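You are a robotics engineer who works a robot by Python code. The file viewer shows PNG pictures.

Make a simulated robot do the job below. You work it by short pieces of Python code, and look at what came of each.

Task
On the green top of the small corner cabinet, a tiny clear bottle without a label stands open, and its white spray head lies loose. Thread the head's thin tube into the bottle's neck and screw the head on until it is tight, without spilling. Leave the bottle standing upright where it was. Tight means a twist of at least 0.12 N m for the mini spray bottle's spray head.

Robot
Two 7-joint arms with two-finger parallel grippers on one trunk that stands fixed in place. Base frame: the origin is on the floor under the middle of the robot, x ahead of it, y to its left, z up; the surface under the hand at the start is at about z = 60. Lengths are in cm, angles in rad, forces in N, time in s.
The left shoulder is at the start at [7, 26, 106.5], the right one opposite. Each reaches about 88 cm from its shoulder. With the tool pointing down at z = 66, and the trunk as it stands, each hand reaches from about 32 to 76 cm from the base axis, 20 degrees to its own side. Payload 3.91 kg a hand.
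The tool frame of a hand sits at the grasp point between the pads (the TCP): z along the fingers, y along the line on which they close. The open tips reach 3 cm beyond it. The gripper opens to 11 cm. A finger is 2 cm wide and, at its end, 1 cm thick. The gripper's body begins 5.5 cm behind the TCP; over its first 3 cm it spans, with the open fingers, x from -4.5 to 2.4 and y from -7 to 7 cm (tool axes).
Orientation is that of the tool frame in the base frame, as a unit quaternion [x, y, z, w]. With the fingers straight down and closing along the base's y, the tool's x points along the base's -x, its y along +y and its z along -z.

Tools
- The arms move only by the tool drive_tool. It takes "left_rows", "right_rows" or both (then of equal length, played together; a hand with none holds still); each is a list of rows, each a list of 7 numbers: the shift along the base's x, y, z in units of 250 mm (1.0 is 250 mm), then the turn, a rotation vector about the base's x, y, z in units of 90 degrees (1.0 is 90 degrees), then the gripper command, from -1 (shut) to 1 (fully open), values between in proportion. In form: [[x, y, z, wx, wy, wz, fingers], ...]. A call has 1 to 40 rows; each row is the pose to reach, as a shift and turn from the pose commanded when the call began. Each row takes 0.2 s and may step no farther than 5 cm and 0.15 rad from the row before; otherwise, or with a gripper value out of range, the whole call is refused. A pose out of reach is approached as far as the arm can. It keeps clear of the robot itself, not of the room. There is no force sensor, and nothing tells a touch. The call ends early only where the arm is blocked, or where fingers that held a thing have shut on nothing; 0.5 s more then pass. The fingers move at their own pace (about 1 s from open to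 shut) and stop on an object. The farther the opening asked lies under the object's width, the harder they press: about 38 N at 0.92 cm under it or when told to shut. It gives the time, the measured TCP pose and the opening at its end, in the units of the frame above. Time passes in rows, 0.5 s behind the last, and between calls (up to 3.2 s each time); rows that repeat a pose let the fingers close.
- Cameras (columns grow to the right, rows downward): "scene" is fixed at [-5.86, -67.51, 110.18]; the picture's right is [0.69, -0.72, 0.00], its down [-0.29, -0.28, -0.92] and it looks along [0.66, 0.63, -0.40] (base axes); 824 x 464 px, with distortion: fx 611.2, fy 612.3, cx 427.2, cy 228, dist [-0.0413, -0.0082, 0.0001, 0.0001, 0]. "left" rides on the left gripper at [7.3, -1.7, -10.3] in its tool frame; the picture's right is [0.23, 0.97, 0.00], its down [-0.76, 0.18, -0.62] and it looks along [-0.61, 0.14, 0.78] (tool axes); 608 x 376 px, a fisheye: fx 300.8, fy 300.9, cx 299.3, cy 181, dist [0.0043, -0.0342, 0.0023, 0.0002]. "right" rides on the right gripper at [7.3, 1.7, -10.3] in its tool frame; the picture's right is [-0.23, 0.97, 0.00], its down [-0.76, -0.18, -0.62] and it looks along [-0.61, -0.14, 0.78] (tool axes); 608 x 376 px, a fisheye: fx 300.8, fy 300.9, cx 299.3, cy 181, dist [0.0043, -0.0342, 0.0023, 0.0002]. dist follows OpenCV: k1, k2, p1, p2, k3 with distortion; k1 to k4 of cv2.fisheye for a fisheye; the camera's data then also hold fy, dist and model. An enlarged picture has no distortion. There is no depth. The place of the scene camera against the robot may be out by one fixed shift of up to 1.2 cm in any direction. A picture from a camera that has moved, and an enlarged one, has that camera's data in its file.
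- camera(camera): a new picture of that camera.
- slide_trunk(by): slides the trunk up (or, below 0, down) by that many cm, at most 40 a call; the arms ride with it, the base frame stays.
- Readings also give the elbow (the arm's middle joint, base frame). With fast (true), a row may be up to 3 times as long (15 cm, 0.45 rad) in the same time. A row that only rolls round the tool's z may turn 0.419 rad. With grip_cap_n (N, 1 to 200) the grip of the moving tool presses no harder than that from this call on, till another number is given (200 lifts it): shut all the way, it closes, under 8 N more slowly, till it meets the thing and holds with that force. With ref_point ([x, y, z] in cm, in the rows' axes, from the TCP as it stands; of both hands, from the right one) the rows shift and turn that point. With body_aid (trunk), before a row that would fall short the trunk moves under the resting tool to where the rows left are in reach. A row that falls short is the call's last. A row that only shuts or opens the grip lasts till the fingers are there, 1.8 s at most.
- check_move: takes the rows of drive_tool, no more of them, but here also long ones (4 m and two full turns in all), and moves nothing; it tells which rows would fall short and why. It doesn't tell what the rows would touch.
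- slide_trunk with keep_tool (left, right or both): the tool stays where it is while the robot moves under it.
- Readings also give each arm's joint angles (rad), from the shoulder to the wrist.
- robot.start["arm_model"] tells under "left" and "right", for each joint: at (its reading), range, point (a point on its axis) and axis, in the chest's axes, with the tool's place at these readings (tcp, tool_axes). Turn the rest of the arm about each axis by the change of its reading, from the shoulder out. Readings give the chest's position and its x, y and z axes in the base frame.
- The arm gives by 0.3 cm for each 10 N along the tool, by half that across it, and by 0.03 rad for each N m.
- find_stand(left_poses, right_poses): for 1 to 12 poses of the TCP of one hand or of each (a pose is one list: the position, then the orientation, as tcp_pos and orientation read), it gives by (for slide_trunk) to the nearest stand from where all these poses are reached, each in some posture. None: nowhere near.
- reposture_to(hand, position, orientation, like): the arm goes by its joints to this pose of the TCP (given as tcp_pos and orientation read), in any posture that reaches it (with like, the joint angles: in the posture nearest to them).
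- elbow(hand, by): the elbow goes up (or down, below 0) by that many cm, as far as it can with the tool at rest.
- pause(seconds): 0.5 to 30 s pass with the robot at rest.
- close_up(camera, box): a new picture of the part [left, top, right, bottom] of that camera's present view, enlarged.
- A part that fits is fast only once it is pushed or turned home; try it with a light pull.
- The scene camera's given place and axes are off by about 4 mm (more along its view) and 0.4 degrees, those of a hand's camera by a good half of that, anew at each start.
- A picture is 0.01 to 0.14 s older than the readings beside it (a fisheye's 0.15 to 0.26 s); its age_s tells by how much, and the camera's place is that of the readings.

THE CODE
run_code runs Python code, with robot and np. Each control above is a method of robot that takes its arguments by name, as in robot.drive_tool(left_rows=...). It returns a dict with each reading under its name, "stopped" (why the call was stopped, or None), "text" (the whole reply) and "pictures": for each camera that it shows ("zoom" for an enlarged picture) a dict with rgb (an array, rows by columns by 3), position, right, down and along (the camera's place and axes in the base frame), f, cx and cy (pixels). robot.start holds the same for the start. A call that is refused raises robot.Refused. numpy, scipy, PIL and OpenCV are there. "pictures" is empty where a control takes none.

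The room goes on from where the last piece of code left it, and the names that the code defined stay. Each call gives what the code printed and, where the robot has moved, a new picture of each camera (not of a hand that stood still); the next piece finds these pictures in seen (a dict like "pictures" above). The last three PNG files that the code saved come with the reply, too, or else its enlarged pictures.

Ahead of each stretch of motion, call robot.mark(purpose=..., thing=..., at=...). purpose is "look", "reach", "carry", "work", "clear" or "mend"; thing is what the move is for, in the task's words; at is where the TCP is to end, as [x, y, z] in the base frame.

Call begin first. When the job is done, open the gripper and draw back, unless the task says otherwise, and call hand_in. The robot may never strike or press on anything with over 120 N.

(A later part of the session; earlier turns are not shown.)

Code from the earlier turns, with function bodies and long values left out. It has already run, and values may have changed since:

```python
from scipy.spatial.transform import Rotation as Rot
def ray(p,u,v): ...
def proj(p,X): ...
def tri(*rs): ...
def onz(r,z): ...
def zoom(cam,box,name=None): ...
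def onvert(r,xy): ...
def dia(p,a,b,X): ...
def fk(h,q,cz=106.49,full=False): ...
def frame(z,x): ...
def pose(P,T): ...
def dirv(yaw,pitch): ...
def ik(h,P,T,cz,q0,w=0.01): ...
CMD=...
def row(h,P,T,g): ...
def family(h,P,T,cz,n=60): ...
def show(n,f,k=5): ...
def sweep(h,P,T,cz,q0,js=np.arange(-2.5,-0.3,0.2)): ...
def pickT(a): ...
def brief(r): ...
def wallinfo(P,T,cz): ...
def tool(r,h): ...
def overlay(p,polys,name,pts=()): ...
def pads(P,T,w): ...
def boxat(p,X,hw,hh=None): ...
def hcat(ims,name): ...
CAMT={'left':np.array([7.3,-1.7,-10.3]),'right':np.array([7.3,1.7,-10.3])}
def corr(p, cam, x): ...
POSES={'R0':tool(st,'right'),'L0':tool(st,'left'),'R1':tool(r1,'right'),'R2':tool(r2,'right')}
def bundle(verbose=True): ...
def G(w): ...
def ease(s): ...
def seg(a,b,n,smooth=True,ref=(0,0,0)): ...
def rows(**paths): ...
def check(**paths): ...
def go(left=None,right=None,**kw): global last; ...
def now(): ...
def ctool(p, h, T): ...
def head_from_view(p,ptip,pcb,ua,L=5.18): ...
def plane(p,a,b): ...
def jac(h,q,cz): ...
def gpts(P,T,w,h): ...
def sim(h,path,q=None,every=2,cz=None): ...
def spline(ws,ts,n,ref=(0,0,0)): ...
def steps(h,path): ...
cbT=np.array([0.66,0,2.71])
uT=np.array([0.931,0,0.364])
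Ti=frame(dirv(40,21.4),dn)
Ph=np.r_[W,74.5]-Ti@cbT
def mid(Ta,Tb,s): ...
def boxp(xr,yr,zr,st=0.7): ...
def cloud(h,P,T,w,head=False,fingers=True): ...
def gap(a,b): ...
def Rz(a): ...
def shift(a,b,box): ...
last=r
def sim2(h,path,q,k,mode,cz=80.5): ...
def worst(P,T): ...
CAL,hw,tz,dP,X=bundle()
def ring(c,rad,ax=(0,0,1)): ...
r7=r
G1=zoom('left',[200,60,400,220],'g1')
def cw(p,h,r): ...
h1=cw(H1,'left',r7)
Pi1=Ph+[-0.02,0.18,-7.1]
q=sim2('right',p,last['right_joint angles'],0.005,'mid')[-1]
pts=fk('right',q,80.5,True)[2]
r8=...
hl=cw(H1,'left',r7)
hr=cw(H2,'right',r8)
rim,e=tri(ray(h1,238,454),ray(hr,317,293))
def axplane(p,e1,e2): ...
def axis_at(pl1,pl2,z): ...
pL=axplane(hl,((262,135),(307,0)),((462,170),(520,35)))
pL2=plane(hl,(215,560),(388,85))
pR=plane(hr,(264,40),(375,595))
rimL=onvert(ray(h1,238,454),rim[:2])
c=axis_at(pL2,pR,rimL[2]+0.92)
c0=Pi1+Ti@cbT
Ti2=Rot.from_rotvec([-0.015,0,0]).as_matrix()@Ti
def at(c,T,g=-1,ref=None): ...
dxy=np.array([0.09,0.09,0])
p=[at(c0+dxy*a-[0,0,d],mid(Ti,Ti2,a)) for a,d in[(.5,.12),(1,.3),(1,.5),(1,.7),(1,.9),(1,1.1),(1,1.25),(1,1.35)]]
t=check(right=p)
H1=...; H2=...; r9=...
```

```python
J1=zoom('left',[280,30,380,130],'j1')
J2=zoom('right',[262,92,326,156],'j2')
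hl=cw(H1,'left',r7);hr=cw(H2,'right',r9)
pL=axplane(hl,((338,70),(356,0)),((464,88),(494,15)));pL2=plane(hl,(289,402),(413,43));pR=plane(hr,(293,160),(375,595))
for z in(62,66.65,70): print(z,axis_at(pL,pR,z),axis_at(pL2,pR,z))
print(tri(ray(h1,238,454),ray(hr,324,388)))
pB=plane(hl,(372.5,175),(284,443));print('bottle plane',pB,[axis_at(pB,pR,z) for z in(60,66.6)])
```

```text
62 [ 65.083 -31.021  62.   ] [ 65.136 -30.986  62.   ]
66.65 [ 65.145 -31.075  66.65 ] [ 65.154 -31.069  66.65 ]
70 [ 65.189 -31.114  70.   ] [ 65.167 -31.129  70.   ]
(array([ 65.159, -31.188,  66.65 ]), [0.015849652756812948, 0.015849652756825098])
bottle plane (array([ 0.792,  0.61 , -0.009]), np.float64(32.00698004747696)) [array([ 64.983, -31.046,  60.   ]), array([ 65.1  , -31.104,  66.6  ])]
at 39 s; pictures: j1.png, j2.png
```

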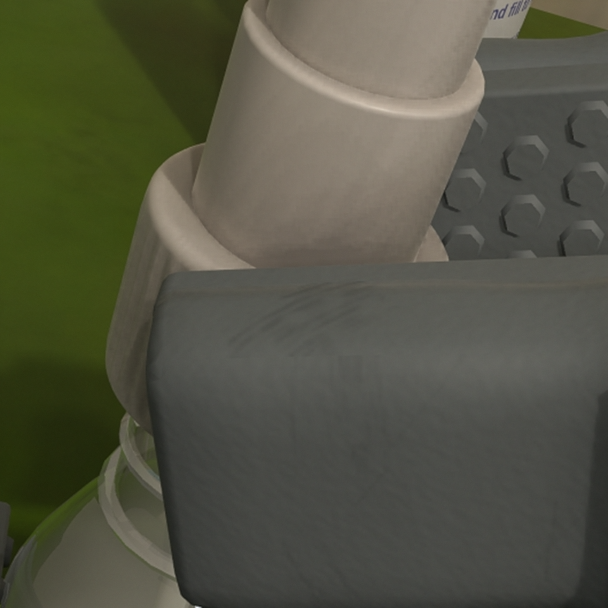

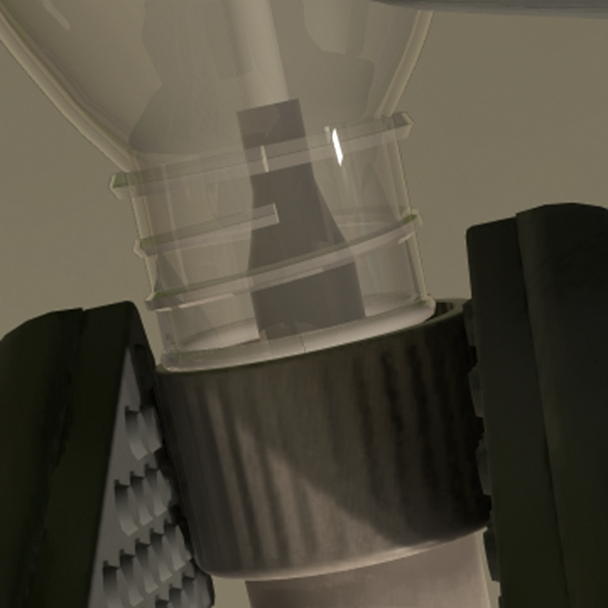

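```python
def cnow(): return CMD['right'][0]+CMD['right'][1]@cbT
c=cnow()
p=[at(c+[0,-0.02,0.3],Ti2),at(c+[0.01,-0.10,0.42],Ti2)]
robot.mark(purpose='work',thing="spray head onto the bottle's neck",at=[float(a) for a in p[-1][0]])
r=go(right=p);print(r['left_tcp_pos'],r['chest axes'])
J1=zoom('left',[280,30,380,130],'j1')
J2=zoom('right',[262,92,326,156],'j2')
```

```text
t 39.7 stopped None chest [0.08, 0.0, 80.47]
right [ 63.27 -32.83  67.97] err [-0.062 -0.057 -0.125] [0.003 0.002 0.001] w 2.01 q [1.763, 1.176, -1.941, 1.845, -0.178, 0.044, 1.566] elbow [24.16, -59.68, 82.39]
[63.88, -30.0, 63.85] [[1.0, 0.0001, -0.0003], [-0.0001, 1.0, 0.0004], [0.0003, -0.0004, 1.0]]
at 40 s; pictures: scene, j1.png, j2.png
```

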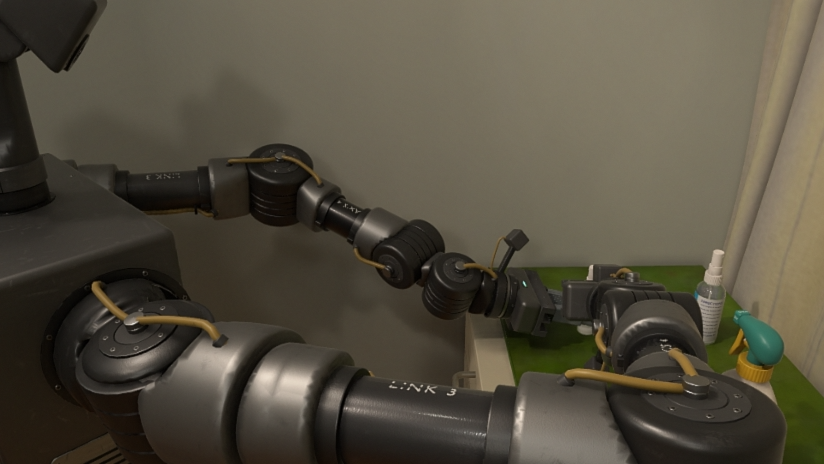

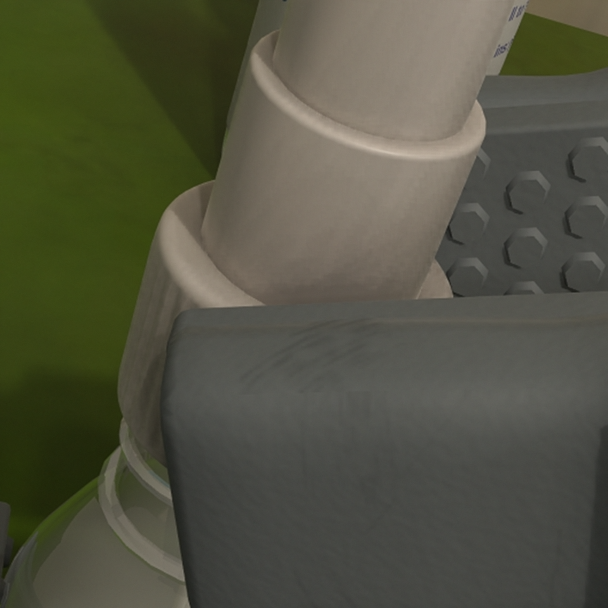

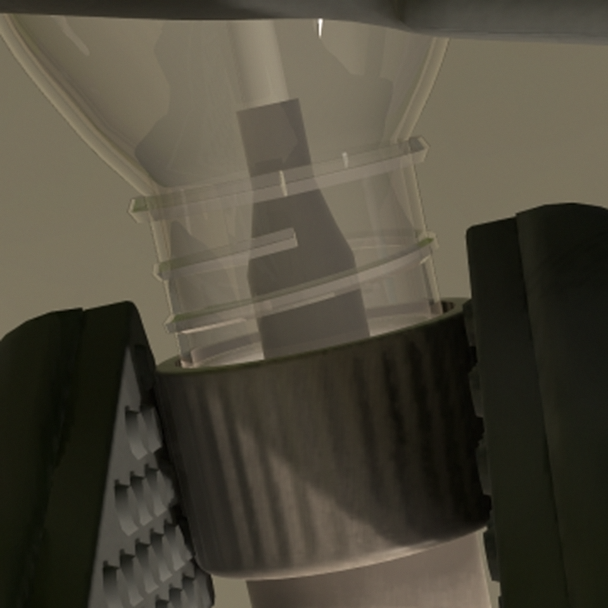

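```python
c=cnow()
p=[at(c+[0.03,0.02,-d],Ti2) for d in(0.12,0.27,0.4)]
robot.mark(purpose='work',thing="spray head onto the bottle's neck",at=[float(a) for a in p[-1][0]])
r=go(right=p);print(r['left_tcp_pos'],r['chest axes'])
J1=zoom('left',[280,30,380,130],'j1')
J2=zoom('right',[262,92,326,156],'j2')
```

```text
t 40.5 stopped None chest [0.07, 0.0, 80.48]
right [ 63.42 -32.76  67.62] err [ 0.058 -0.007 -0.075] [0.004 0.001 0.005] w 2.01 q [1.754, 1.173, -1.939, 1.841, -0.169, 0.044, 1.56] elbow [24.15, -59.88, 82.46]
[63.9, -29.99, 63.8] [[1.0, -0.0001, -0.0002], [0.0001, 1.0, 0.0004], [0.0002, -0.0004, 1.0]]
at 41 s; pictures: scene, right, j1.png, j2.png
```

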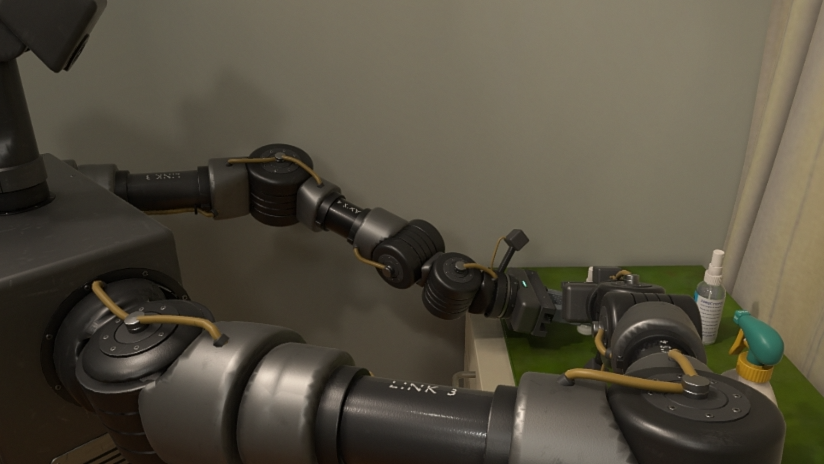

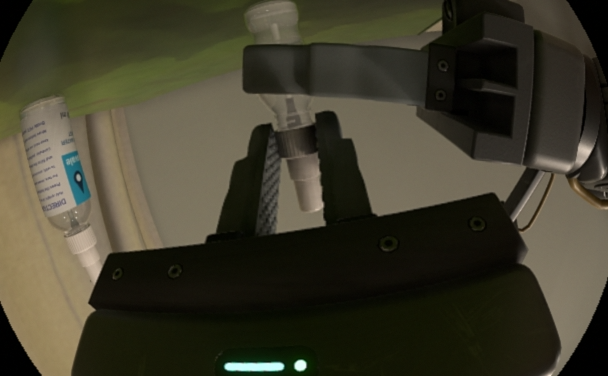

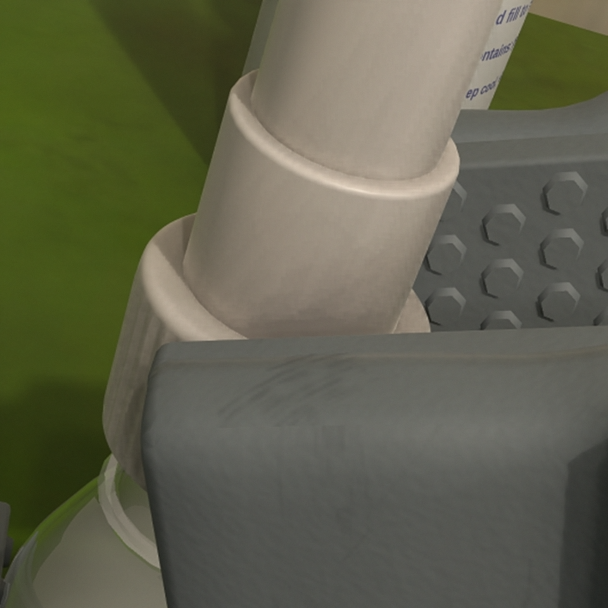

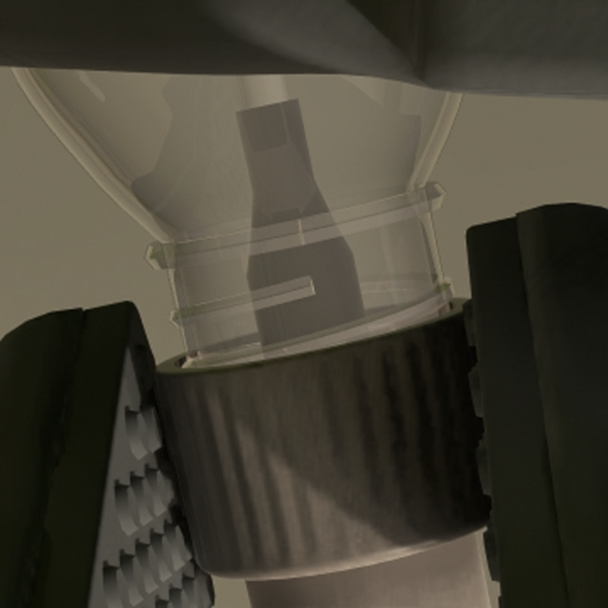

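```python
r10=r
P4,T4=POSES['R4'];P4=P4+dP['R4'][:3]
tT=T4.T@(X['tip2']-P4);bT=T4.T@(X['tube2']-P4);print(tT,bT)
P,T=tool(r,'right');cbw=P+T@(bT-1.45*uT);print(cbw,P+T@cbT,cnow())
AX=np.array([65.18,-31.2])
def down(az): return frame([0,0,-1],dirv(az,0))
tipref=np.array([0,0,3.]);f0=CMD['right'][0]+CMD['right'][1]@tipref;f1=np.r_[AX,66.55];print(f0)
GO=G(4.2)
def pivot(s,az):
    T=Rz(az)@mid(Ti2,down(220),s);return at(f0+(f1-f0)*s+[0,0,0.35*np.sin(np.pi*s)],T,GO,tipref)
pv=[[CMD['right'][0],Ti2,GO]]
for s,az in[(.04,0),(.13,0),(.245,0),(.36,0),(.475,0.5),(.59,2),(.70,5),(.80,9.5),(.885,15.5),(.95,22.5),(.99,30.3),(1,38.5)]: pv.append(pivot(s,az))
print(steps('right',pv))
qs=sim2('right',pv,last['right_joint angles'],0.005,'mid')
for q in qs[::2]:print(q.round(2),fk('right',q,80.5,True)[2][3].round(0))
cl=cloud('left',*tool(r,'left'),3)
azend=38.5+np.degrees(qs[-1][6]+2.75);print(azend)
n=11
for a in np.interp(np.arange(1,n+1),[0,1,n-2,n-1,n],[38.5,53,azend-25,azend-8,azend]): pv.append(pivot(1,a))
print([round(float(gap(cl,cloud('right',w[0],w[1],4.2))),1) for w in pv])
print(steps('right',pv),check(right=pv))
```

```text
[5.33  0.057 4.845] [ 1.812 -0.01   3.483]
[ 65.395 -31.115  66.091] [ 65.159 -31.302  65.999] [ 65.11 -31.31  66.07]
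[ 65.501 -30.974  66.574]
(np.float64(0.47708924284221454), 0.1450049337593633)
[ 1.75  1.18 -1.93  1.85 -0.17  0.03  1.56] [ 24. -60.  82.]
[ 1.85  1.13 -1.92  1.83 -0.41  0.05  1.63] [ 26. -59.  85.]
[ 1.98  0.98 -1.94  1.73 -0.74  0.15  1.73] [ 29. -56.  89.]
[ 2.06  0.78 -2.    1.53 -1.    0.32  1.69] [ 33. -51.  93.]
[ 2.09  0.55 -2.13  1.28 -1.18  0.53  1.47] [ 37. -44.  96.]
[ 2.09  0.36 -2.3   1.08 -1.27  0.7   1.14] [ 40. -37.  97.]
[ 2.1   0.29 -2.41  1.05 -1.25  0.76  0.87] [ 40. -35.  97.]
245.81938502617334
[1.0, 1.1, 1.4, 1.6, 1.7, 1.7, 1.6, 1.5, 1.3, 1.3, 1.4, 1.3, 1.3, 1.4, 1.5, 1.8, 1.6, 1.4, 1.3, 1.3, 1.3, 1.3, 1.4, 1.5]
(np.float64(0.47708924284221454), 0.36612510217234967) right hand would fall short: row 21, 22, 23, 24 (row 21: joint 5, 7 at its end (1 is at the shoulder); short by 0.3 cm and 1.658 rad; another posture of the arm reaches the last pose; with body_aid the robot looks for a place from which the rows are in reach)
at 41 s; pictures: scene
```

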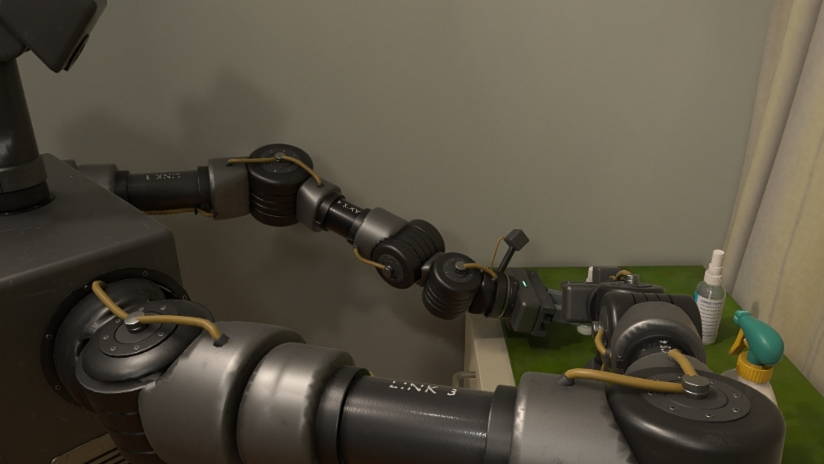

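```python
def rows(**paths):
    out={}
    for h,p in paths.items():
        if not p: continue
        prev=np.zeros(3);L=[]
        for w in p:
            rw=row(h,*w);v=np.array(rw[3:6]);n=np.linalg.norm(v)
            if n>1e-9: v=min((v/n*(n+4*k) for k in(-2,-1,0,1)),key=lambda c:np.linalg.norm(c-prev))
            prev=v;rw[3:6]=[float(a) for a in v];L.append(rw)
        out[h+'_rows']=L
    return out
print(check(right=pv))
P,T=tool(r10,'right')
j1=cw(J1,'left',r10)
overlay(j1,pads(P,T,2.01)+pads(P,T,4.0)+[ring(P+T@cbT,1.06),ring(P+T@cbT+[0,0,1.36],1.04),ring(P+T@cbT+[0,0,2.55],.76)],'j1');
```

```text
every row is in reach
at 41 s; pictures: scene, j1.png
```

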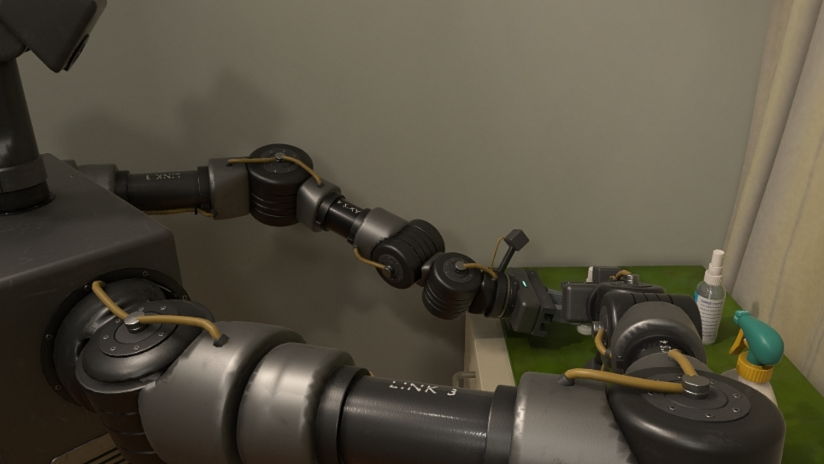

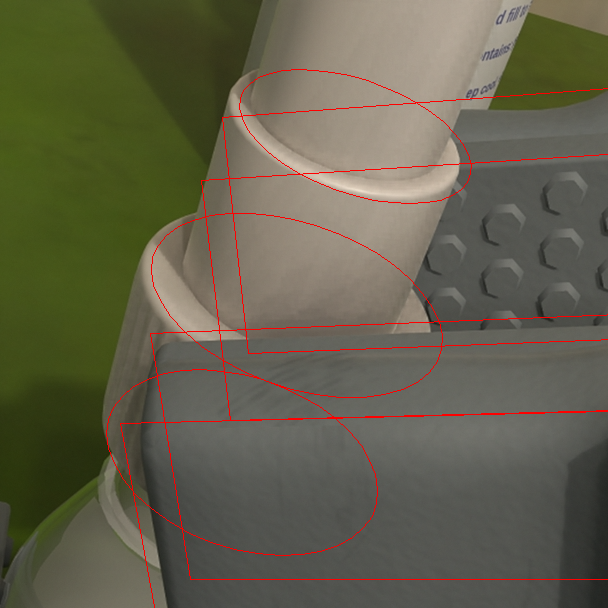

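```python
robot.mark(purpose='reach',thing='spray head',at=[float(a) for a in pv[-1][0]])
try:
    r=go(right=pv);r11=r;print(r['text'])
    J1=zoom('left',[230,0,430,170],'j1')
    J2=zoom('right',[205,70,385,240],'j2')
    J3=zoom('scene',[530,255,650,335],'j3')
except robot.Refused as e: print('REFUSED',e)
```

```text
t 46.1 stopped None chest [0.08, 0.0, 80.51]
right [ 65.19 -31.06  69.5 ] err [ 0.01  0.14 -0.05] [-0.001 -0.002 -0.005] w 4.24 q [2.138, 0.269, -2.506, 1.094, -1.129, 0.82, -2.667] elbow [39.44, -34.32, 98.15]
time: 46.1
left_tcp_pos: [63.89, -29.97, 63.81]
left_orientation: [0.736, -0.281, 0.575, 0.221]
left_width: 2.99
left_joint angles: [1.559, -0.349, -1.955, 1.063, -0.099, -0.625, -1.162]
left_elbow: [41.43, 10.04, 78.72]
right_tcp_pos: [65.19, -31.06, 69.5]
right_orientation: [0.605, 0.796, 0.0, 0.001]
right_width: 4.24
right_joint angles: [2.138, 0.269, -2.506, 1.094, -1.129, 0.82, -2.667]
right_elbow: [39.44, -34.32, 98.15]
right joints allow a turn about the tool's z of: [5.76, -0.349]
trunk travel left (down, up): [-31.5, 62.5]
chest position: [0.08, 0.0, 80.51]
chest axes: [[1.0, 0.0, -0.0002], [0.0, 1.0, 0.0003], [0.0002, -0.0003, 1.0]]
at 46 s; pictures: scene, right, j1.png, j2.png, j3.png
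```

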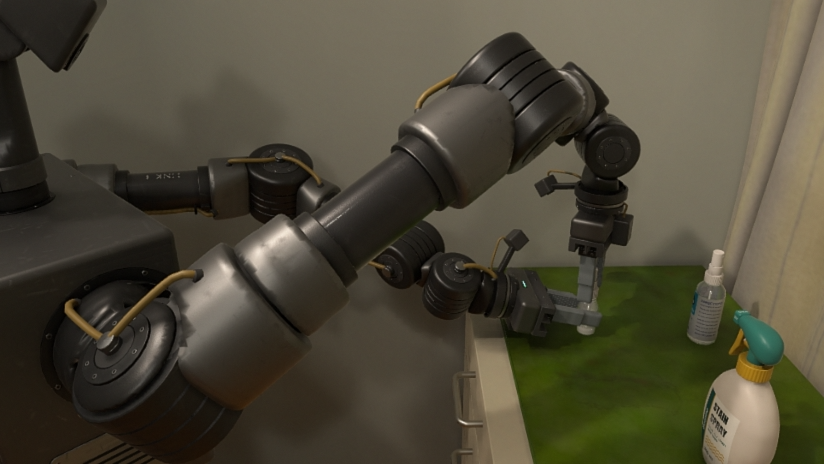

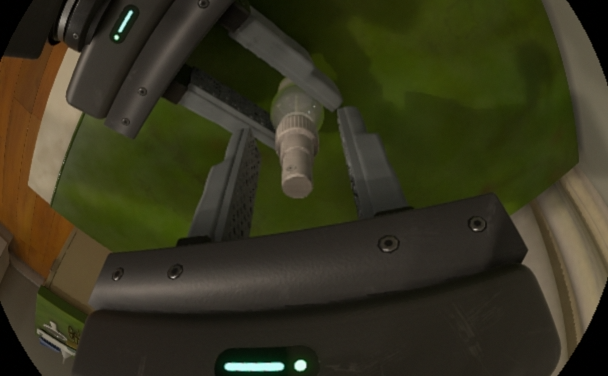

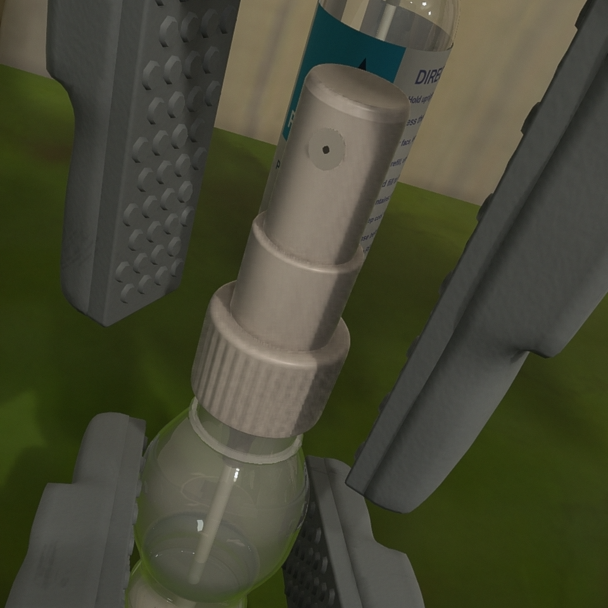

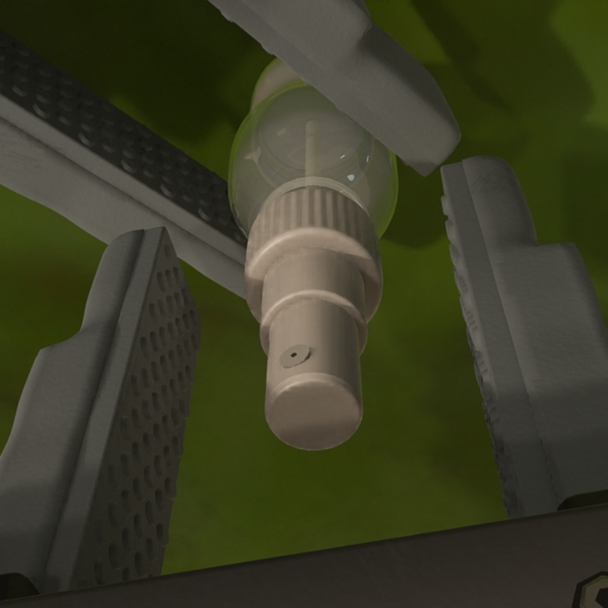

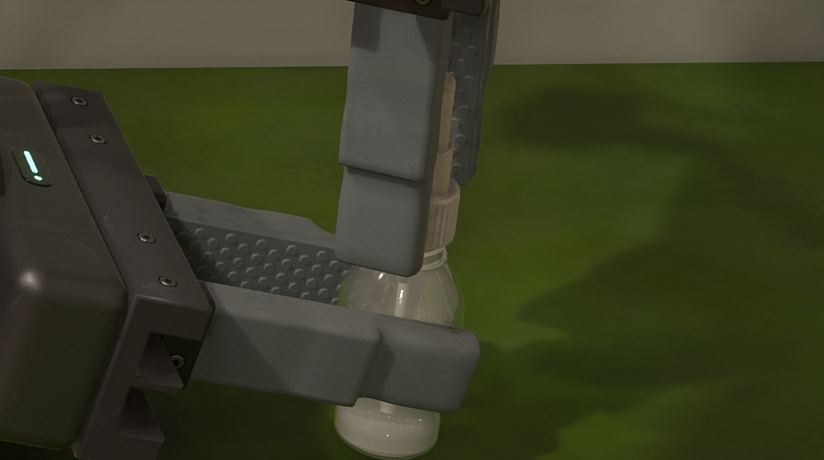

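```python
j1=cw(J1,'left',r11);j2=cw(J2,'right',r11);j3=corr(J3,'scene',CAL['scene'])
tp,e1=tri(ray(j1,357,90),ray(j2,314,415));tt,e2=tri(ray(j1,201,561),ray(j2,311,124));print(tp,e1,tt,e2,np.linalg.norm(tp-tt))
print('nozzle',tri(ray(j1,326,150),ray(j2,294,355)))
P,T=tool(r11,'right');Pc=(P+J2['position']-T@CAMT['right'])/2;print(Pc)
def headrings(cb,ax=np.array([0,0,1.])): return [ring(cb+ax*s,rad,ax) for s,rad in[(0,1.06),(1.3,1.04),(2.5,.77),(4.27,.62)]]
cb=np.array([65.22,-31.25,66.0])
for n,p in(('j1',j1),('j2',j2),('j3',j3)): overlay(p,pads(Pc,T,4.24)+headrings(cb)+[ring(np.r_[cb[:2],65.45],.96)],n,[cb-[0,0,5.18]])
```

```text
[ 65.252 -31.348  70.269] [0.07650405900648288, 0.07650405900649514] [ 65.069 -30.946  62.2  ] [0.10964215394115284, 0.10964215394114268] 8.081393369338356
nozzle (array([ 64.954, -30.745,  69.81 ]), [0.056459965843317576, 0.05645996584331326])
[ 65.151 -31.141  69.51 ]
at 46 s; pictures: j1.png, j2.png, j3.png
```

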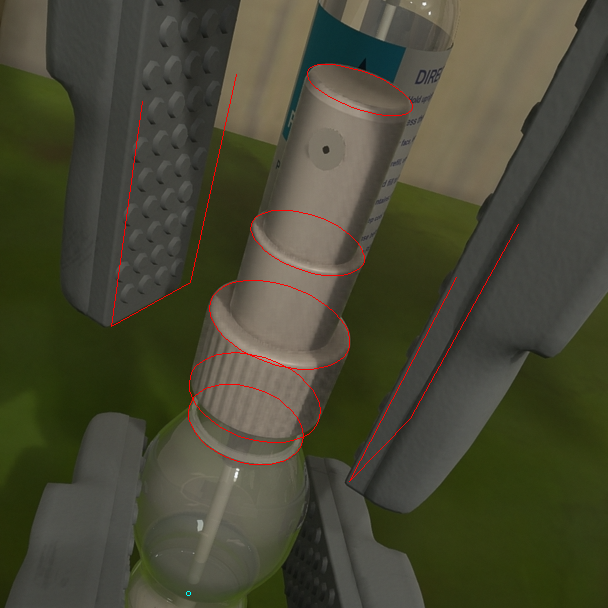

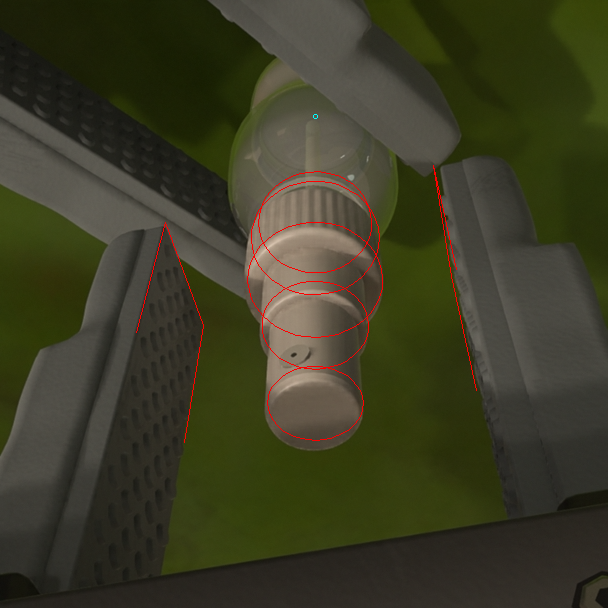

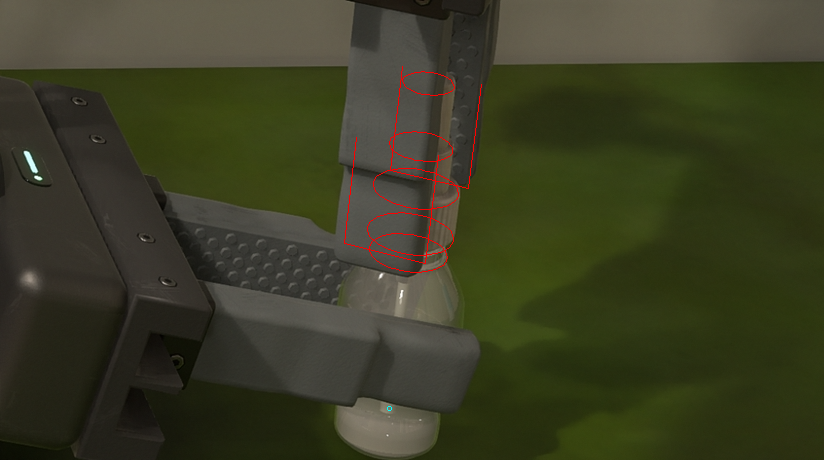

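```python
Lref=robot.camera(camera='left')['pictures']['left']
BG0=zoom('left',[520,80,608,200]);K0=J1
Ps=CMD['right'][0]+[0.07,-0.10,-0.22];Ts=CMD['right'][1]
robot.mark(purpose='reach',thing='spray head',at=[float(a) for a in Ps])
r=go(right=[[Ps,Ts,GO],[Ps,Ts,-1]],grip_cap_n=12);print(r['left_tcp_pos'],r['left_width'])
def looks():
    global J1,J2,J3,BG
    J1=zoom('left',[230,0,430,170]);J2=zoom('right',[205,70,385,240]);J3=zoom('scene',[545,275,635,335],'j3');BG=zoom('left',[520,80,608,200])
    hcat([J1,J2],'j12');print('bg shift px',shift(BG0,BG,[0,0,608,608]),'f',BG['f'])
looks()
```

```text
t 48.6 stopped None chest [0.08, 0.01, 80.51]
right [ 65.3  -31.21  69.23] err [ 0.05  0.09 -0.1 ] [-0.002  0.001 -0.002] w 2.08 q [2.133, 0.267, -2.512, 1.086, -1.127, 0.827, -2.67] elbow [39.32, -34.32, 98.17]
[63.86, -29.94, 63.79] 2.99
bg shift px ((1.2968812862483787, 1.3648570585183393), 0.4816106878125) f 269.5
at 49 s; pictures: scene, right, j3.png, j12.png
```

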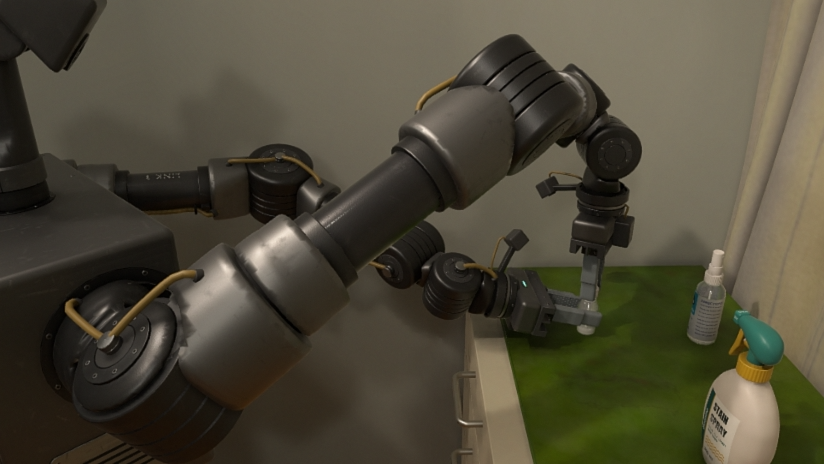

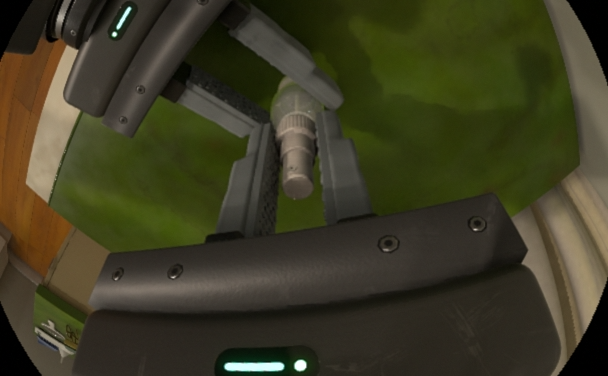

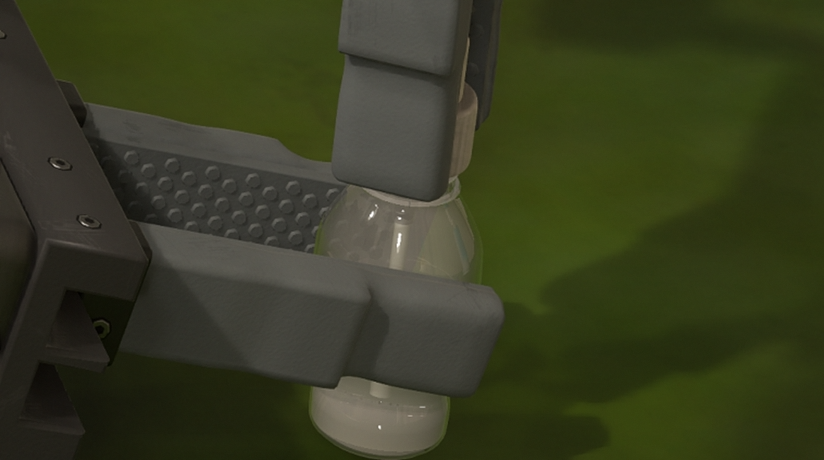

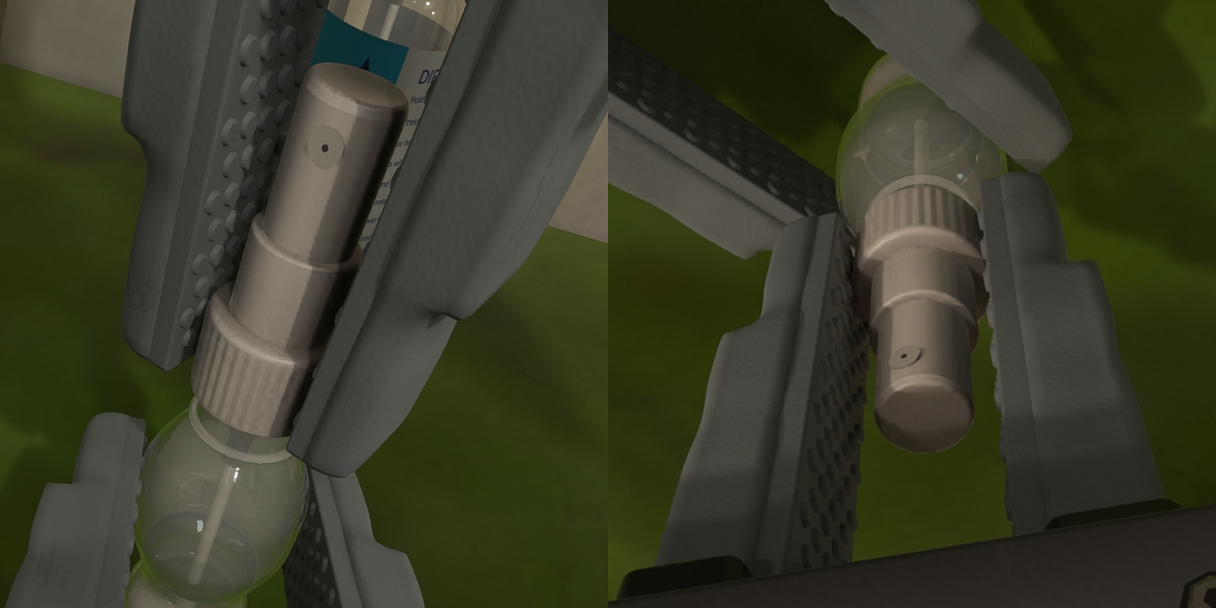

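```python
BGB=[530,135,590,195]
BG0=zoom('left',BGB)
def looks():
    global J1,J2,J3,BG
    J1=zoom('left',[230,0,430,170]);J2=zoom('right',[205,70,385,240]);J3=zoom('scene',[545,275,635,335],'j3');BG=zoom('left',BGB)
    hcat([J1,J2],'j12');print('bg shift px',shift(BG0,BG,[0,0,608,608]),'f',BG['f'])
def roll(ang,dz,n,g=-1):
    v=np.minimum(1,np.minimum(np.arange(n)+1,n-np.arange(n))/2.5);S=np.cumsum(v)/v.sum()
    P,T,_=CMD['right'];return [[P+[0,0,dz*s],Rz(np.degrees(ang)*s)@T,g] for s in S]
p=roll(-5.45,-0.28,21)
t=check(right=p);print(t,steps('right',p))
if t.startswith('every'):
    robot.mark(purpose='work',thing='screw the spray head on',at=[float(a) for a in p[-1][0]])
    try:
        r=go(right=p);print(r['text']);looks()
    except robot.Refused as e: print('REFUSED',e)
```

```text
every row is in reach (np.float64(0.014432989690732256), 0.28092783505154717)
t 53.2 stopped None chest [0.08, 0.02, 80.49]
right [ 65.21 -31.24  69.04] err [-0.04  0.06 -0.01] [ 0.005  0.005 -0.005] w 2.07 q [2.035, 0.305, -2.253, 0.953, -1.412, 0.668, 2.581] elbow [40.92, -34.9, 95.23]
time: 53.2
left_tcp_pos: [63.85, -30.13, 63.82]
left_orientation: [0.736, -0.282, 0.575, 0.22]
left_width: 2.99
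left_joint angles: [1.559, -0.353, -1.953, 1.058, -0.103, -0.62, -1.162]
left_elbow: [41.43, 10.04, 78.72]
right_tcp_pos: [65.21, -31.24, 69.04]
right_orientation: [0.231, 0.973, 0.002, -0.003]
right_width: 2.07
right_joint angles: [2.035, 0.305, -2.253, 0.953, -1.412, 0.668, 2.581]
right_elbow: [40.92, -34.9, 95.23]
right joints allow a turn about the tool's z of: [0.349, -5.76]
trunk travel left (down, up): [-31.5, 62.5]
chest position: [0.08, 0.02, 80.49]
chest axes: [[1.0, 0.0, -0.0003], [0.0, 1.0, 0.0002], [0.0003, -0.0002, 1.0]]
bg shift px ((-3.9766906193484033, -3.3985918571026446), 0.756622079921875) f 1042.8
at 53 s; pictures: scene, right, j3.png, j12.png
```

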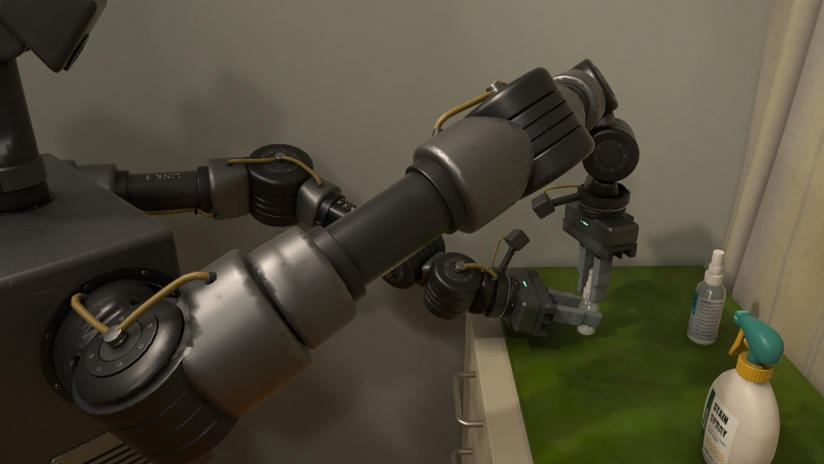

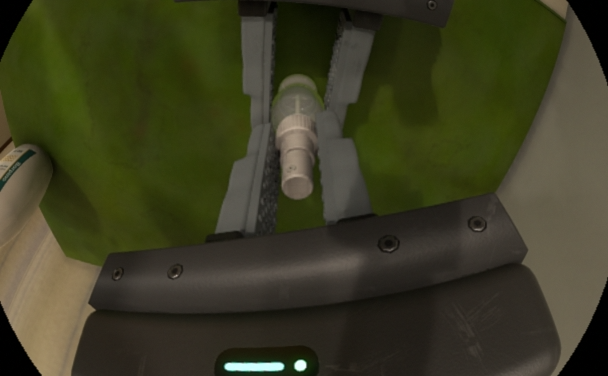

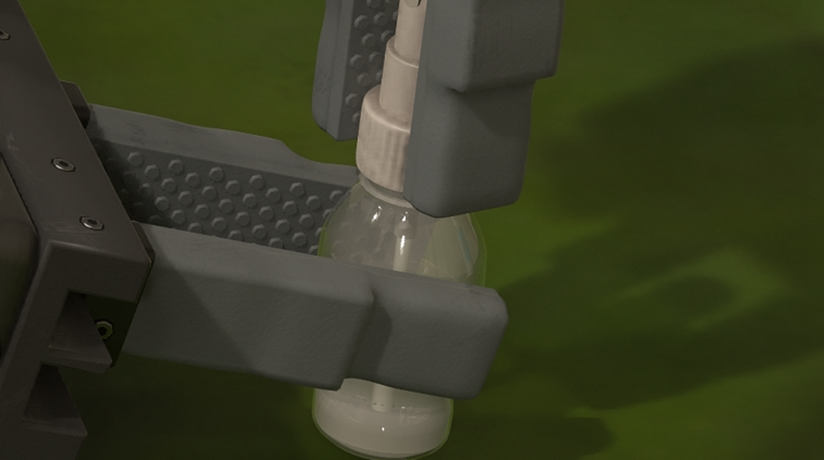

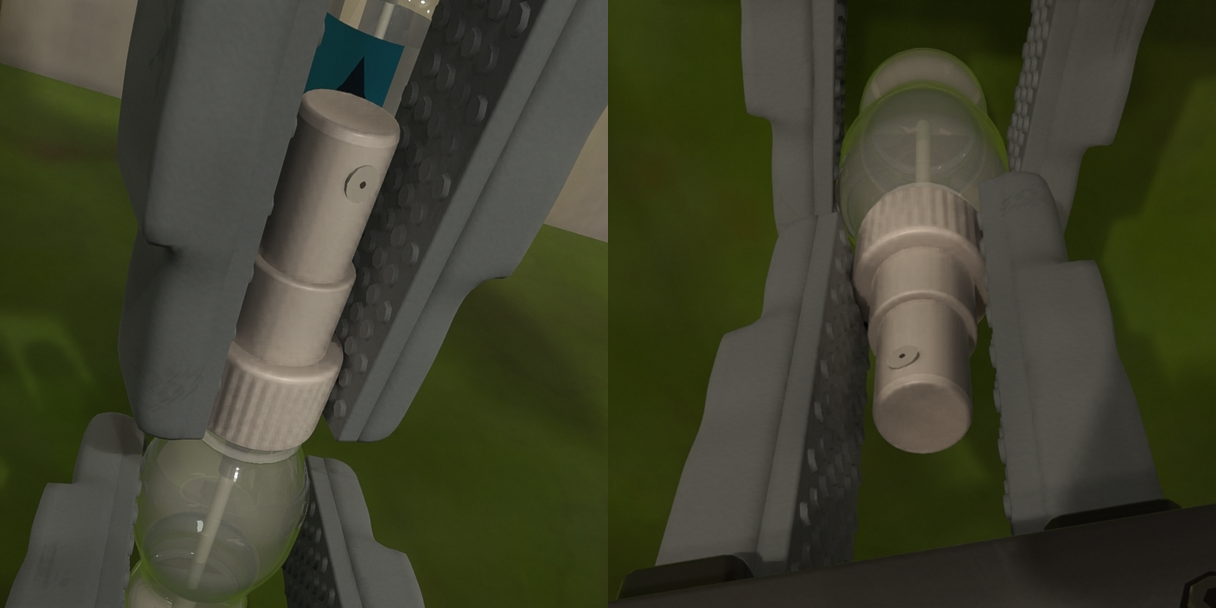

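```python
K1=J1
P,T,_=CMD['right'];GO=G(3.4)
p=roll(5.45,0.0,17,GO)
for i,w in enumerate(p): w[0]=w[0]+np.array([0,0.04,0.03])*min(1,(i+1)/8)
p=[[P,T,GO]]+p+[[p[-1][0],p[-1][1],-1]]
t=check(right=p);print(t,steps('right',p))
if t.startswith('every'):
    robot.mark(purpose='reach',thing='spray head',at=[float(a) for a in p[-1][0]])
    r=go(right=p,grip_cap_n=12);print(r['text']);looks()
```

```text
every row is in reach (np.float64(0.006250000000005684), 0.3538961038961045)
t 59.0 stopped None chest [0.08, 0.01, 80.44]
right [ 65.24 -31.39  69.03] err [-0.01 -0.13 -0.05] [-0.002  0.001  0.   ] w 2.09 q [2.138, 0.265, -2.538, 1.098, -1.094, 0.836, -2.655] elbow [39.32, -34.16, 98.08]
time: 59.0
left_tcp_pos: [63.99, -30.07, 63.82]
left_orientation: [0.737, -0.281, 0.574, 0.22]
left_width: 2.99
left_joint angles: [1.559, -0.349, -1.953, 1.061, -0.103, -0.623, -1.162]
left_elbow: [41.32, 10.14, 79.06]
right_tcp_pos: [65.24, -31.39, 69.03]
right_orientation: [0.603, 0.798, -0.001, 0.0]
right_width: 2.09
right_joint angles: [2.138, 0.265, -2.538, 1.098, -1.094, 0.836, -2.655]
right_elbow: [39.32, -34.16, 98.08]
right joints allow a turn about the tool's z of: [5.76, -0.349]
trunk travel left (down, up): [-31.5, 62.5]
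chest position: [0.08, 0.01, 80.44]
chest axes: [[1.0, 0.0, -0.0002], [0.0, 1.0, 0.0002], [0.0002, -0.0002, 1.0]]
bg shift px ((-2.466493103219193, -1.0206790289939818), 0.6903269840625) f 1042.8
at 59 s; pictures: scene, right, j3.png, j12.png
```

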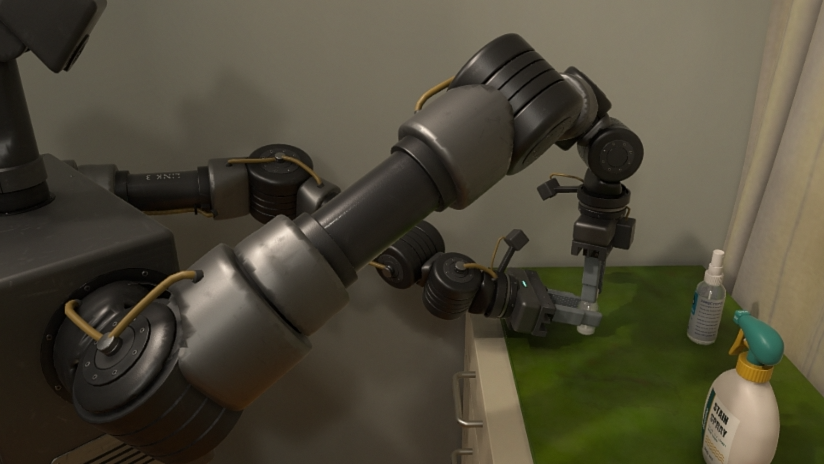

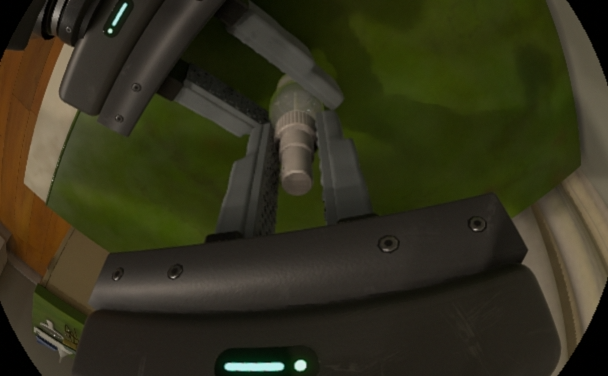

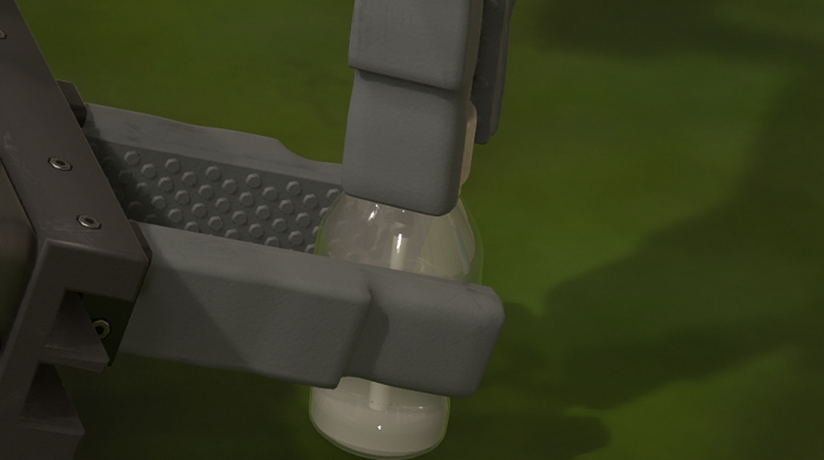

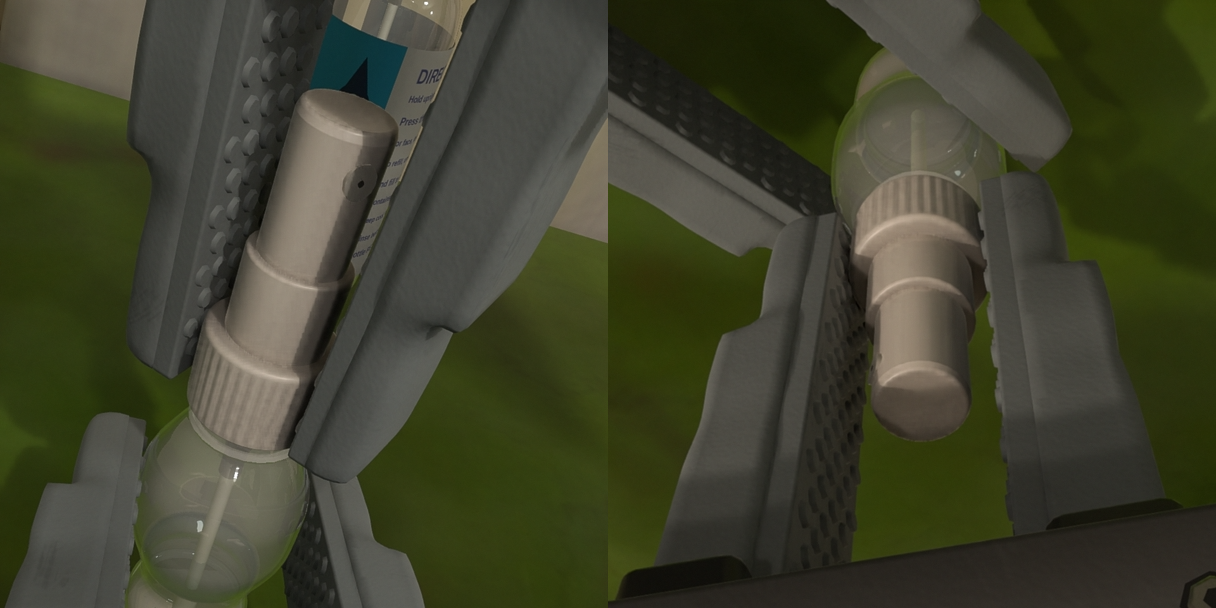

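```python
K2=J1;K2r=J2;BG0=BG
e=np.array([0.15,0,0])
def roll2(ang,dz,n,e,g=-1,dxy=(0,0)):
    P,T,_=CMD['right'];p=roll(ang,dz,n,g)
    for i,w in enumerate(p): w[0]=w[0]+T@e-w[1]@e+np.r_[dxy,0]*min(1,(i+1)/4)
    return p
p=roll2(-5.3,-0.2,24,e,dxy=(0.03,-0.1))
t=check(right=p);print(t,steps('right',p))
if t.startswith('every'):
    robot.mark(purpose='work',thing='screw the spray head on',at=[float(a) for a in p[-1][0]])
    try:
        r=go(right=p);print(r['text']);looks()
    except robot.Refused as ex: print('REFUSED',ex)
```

```text
every row is in reach (np.float64(0.03651670954458476), 0.23660714285714338)
t 64.2 stopped None chest [0.06, 0.01, 80.52]
right [ 65.39 -31.41  68.93] err [ 0.008 -0.148  0.05 ] [ 0.004  0.001 -0.002] w 2.05 q [2.049, 0.297, -2.309, 0.969, -1.356, 0.703, 2.459] elbow [40.78, -34.82, 95.57]
time: 64.2
left_tcp_pos: [63.96, -30.08, 63.81]
left_orientation: [0.736, -0.283, 0.573, 0.221]
left_width: 2.99
left_joint angles: [1.559, -0.349, -1.957, 1.061, -0.099, -0.62, -1.164]
left_elbow: [41.54, 10.48, 79.03]
right_tcp_pos: [65.39, -31.41, 68.93]
right_orientation: [0.156, 0.988, 0.002, -0.001]
right_width: 2.05
right_joint angles: [2.049, 0.297, -2.309, 0.969, -1.356, 0.703, 2.459]
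right_elbow: [40.78, -34.82, 95.57]
right joints allow a turn about the tool's z of: [0.524, -5.585]
trunk travel left (down, up): [-31.5, 62.5]
chest position: [0.06, 0.01, 80.52]
chest axes: [[1.0, 0.0, 0.0], [0.0, 1.0, 0.0003], [0.0, -0.0003, 1.0]]
bg shift px ((-7.666238914623591, -8.953461048804513), 0.68545119953125) f 1042.8
at 64 s; pictures: scene, right, j3.png, j12.png
```

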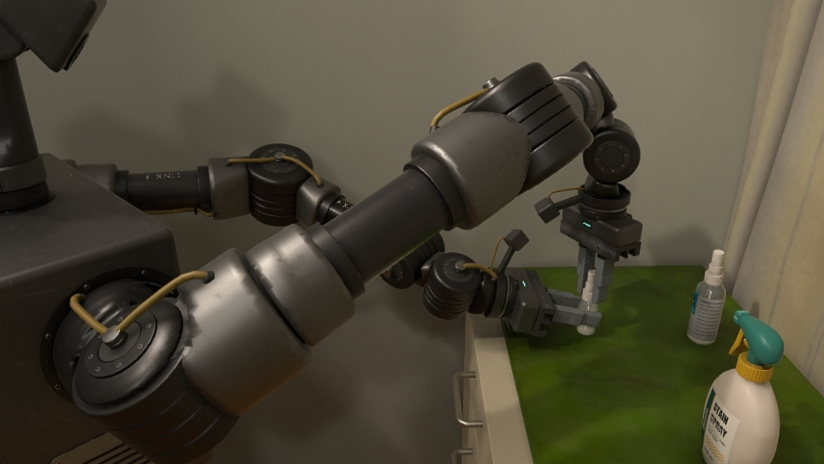

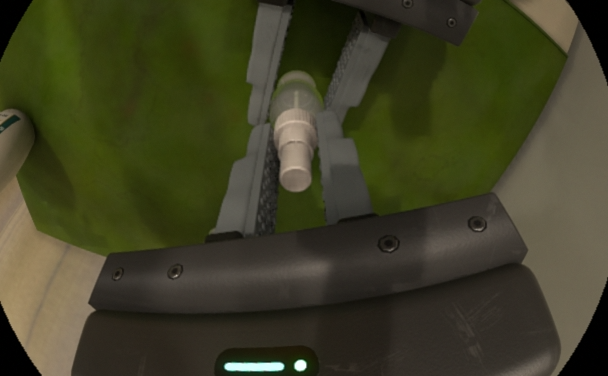

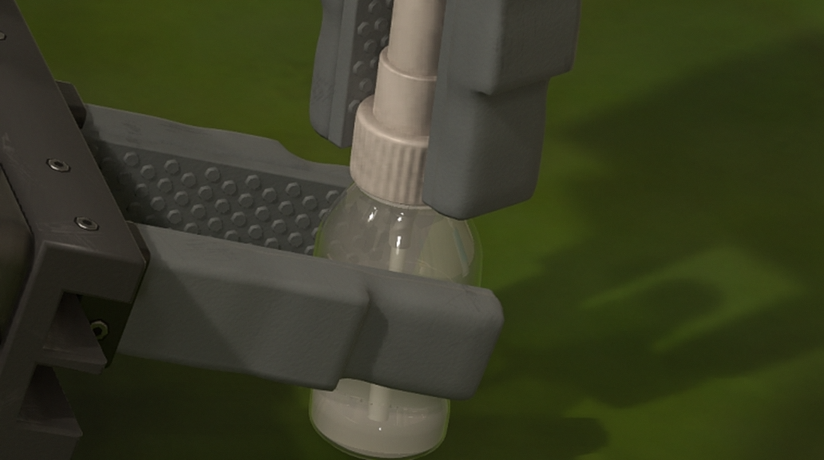

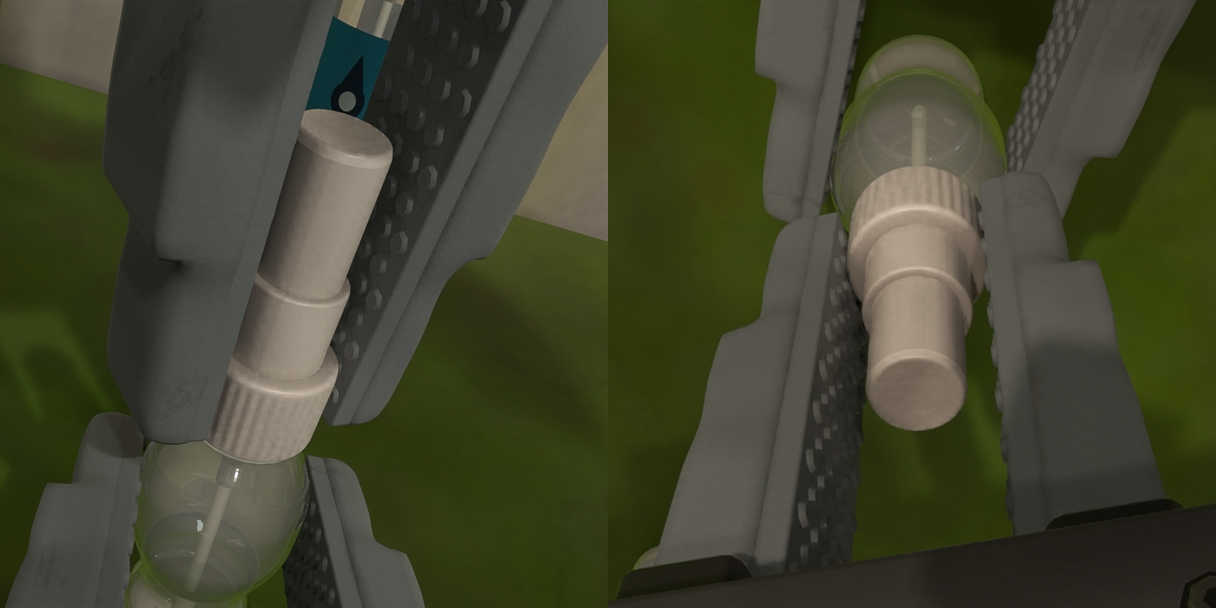

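```python
K3=J1;K3r=J2;r12=r
M1=zoom('scene',[555,258,635,318],'m1')
M2=zoom('left',[200,60,400,220]);hcat([G1,M2],'m2')
M3=zoom('right',[255,105,340,200],'m3')
```

```text
at 64 s; pictures: m1.png, m2.png, m3.png
```

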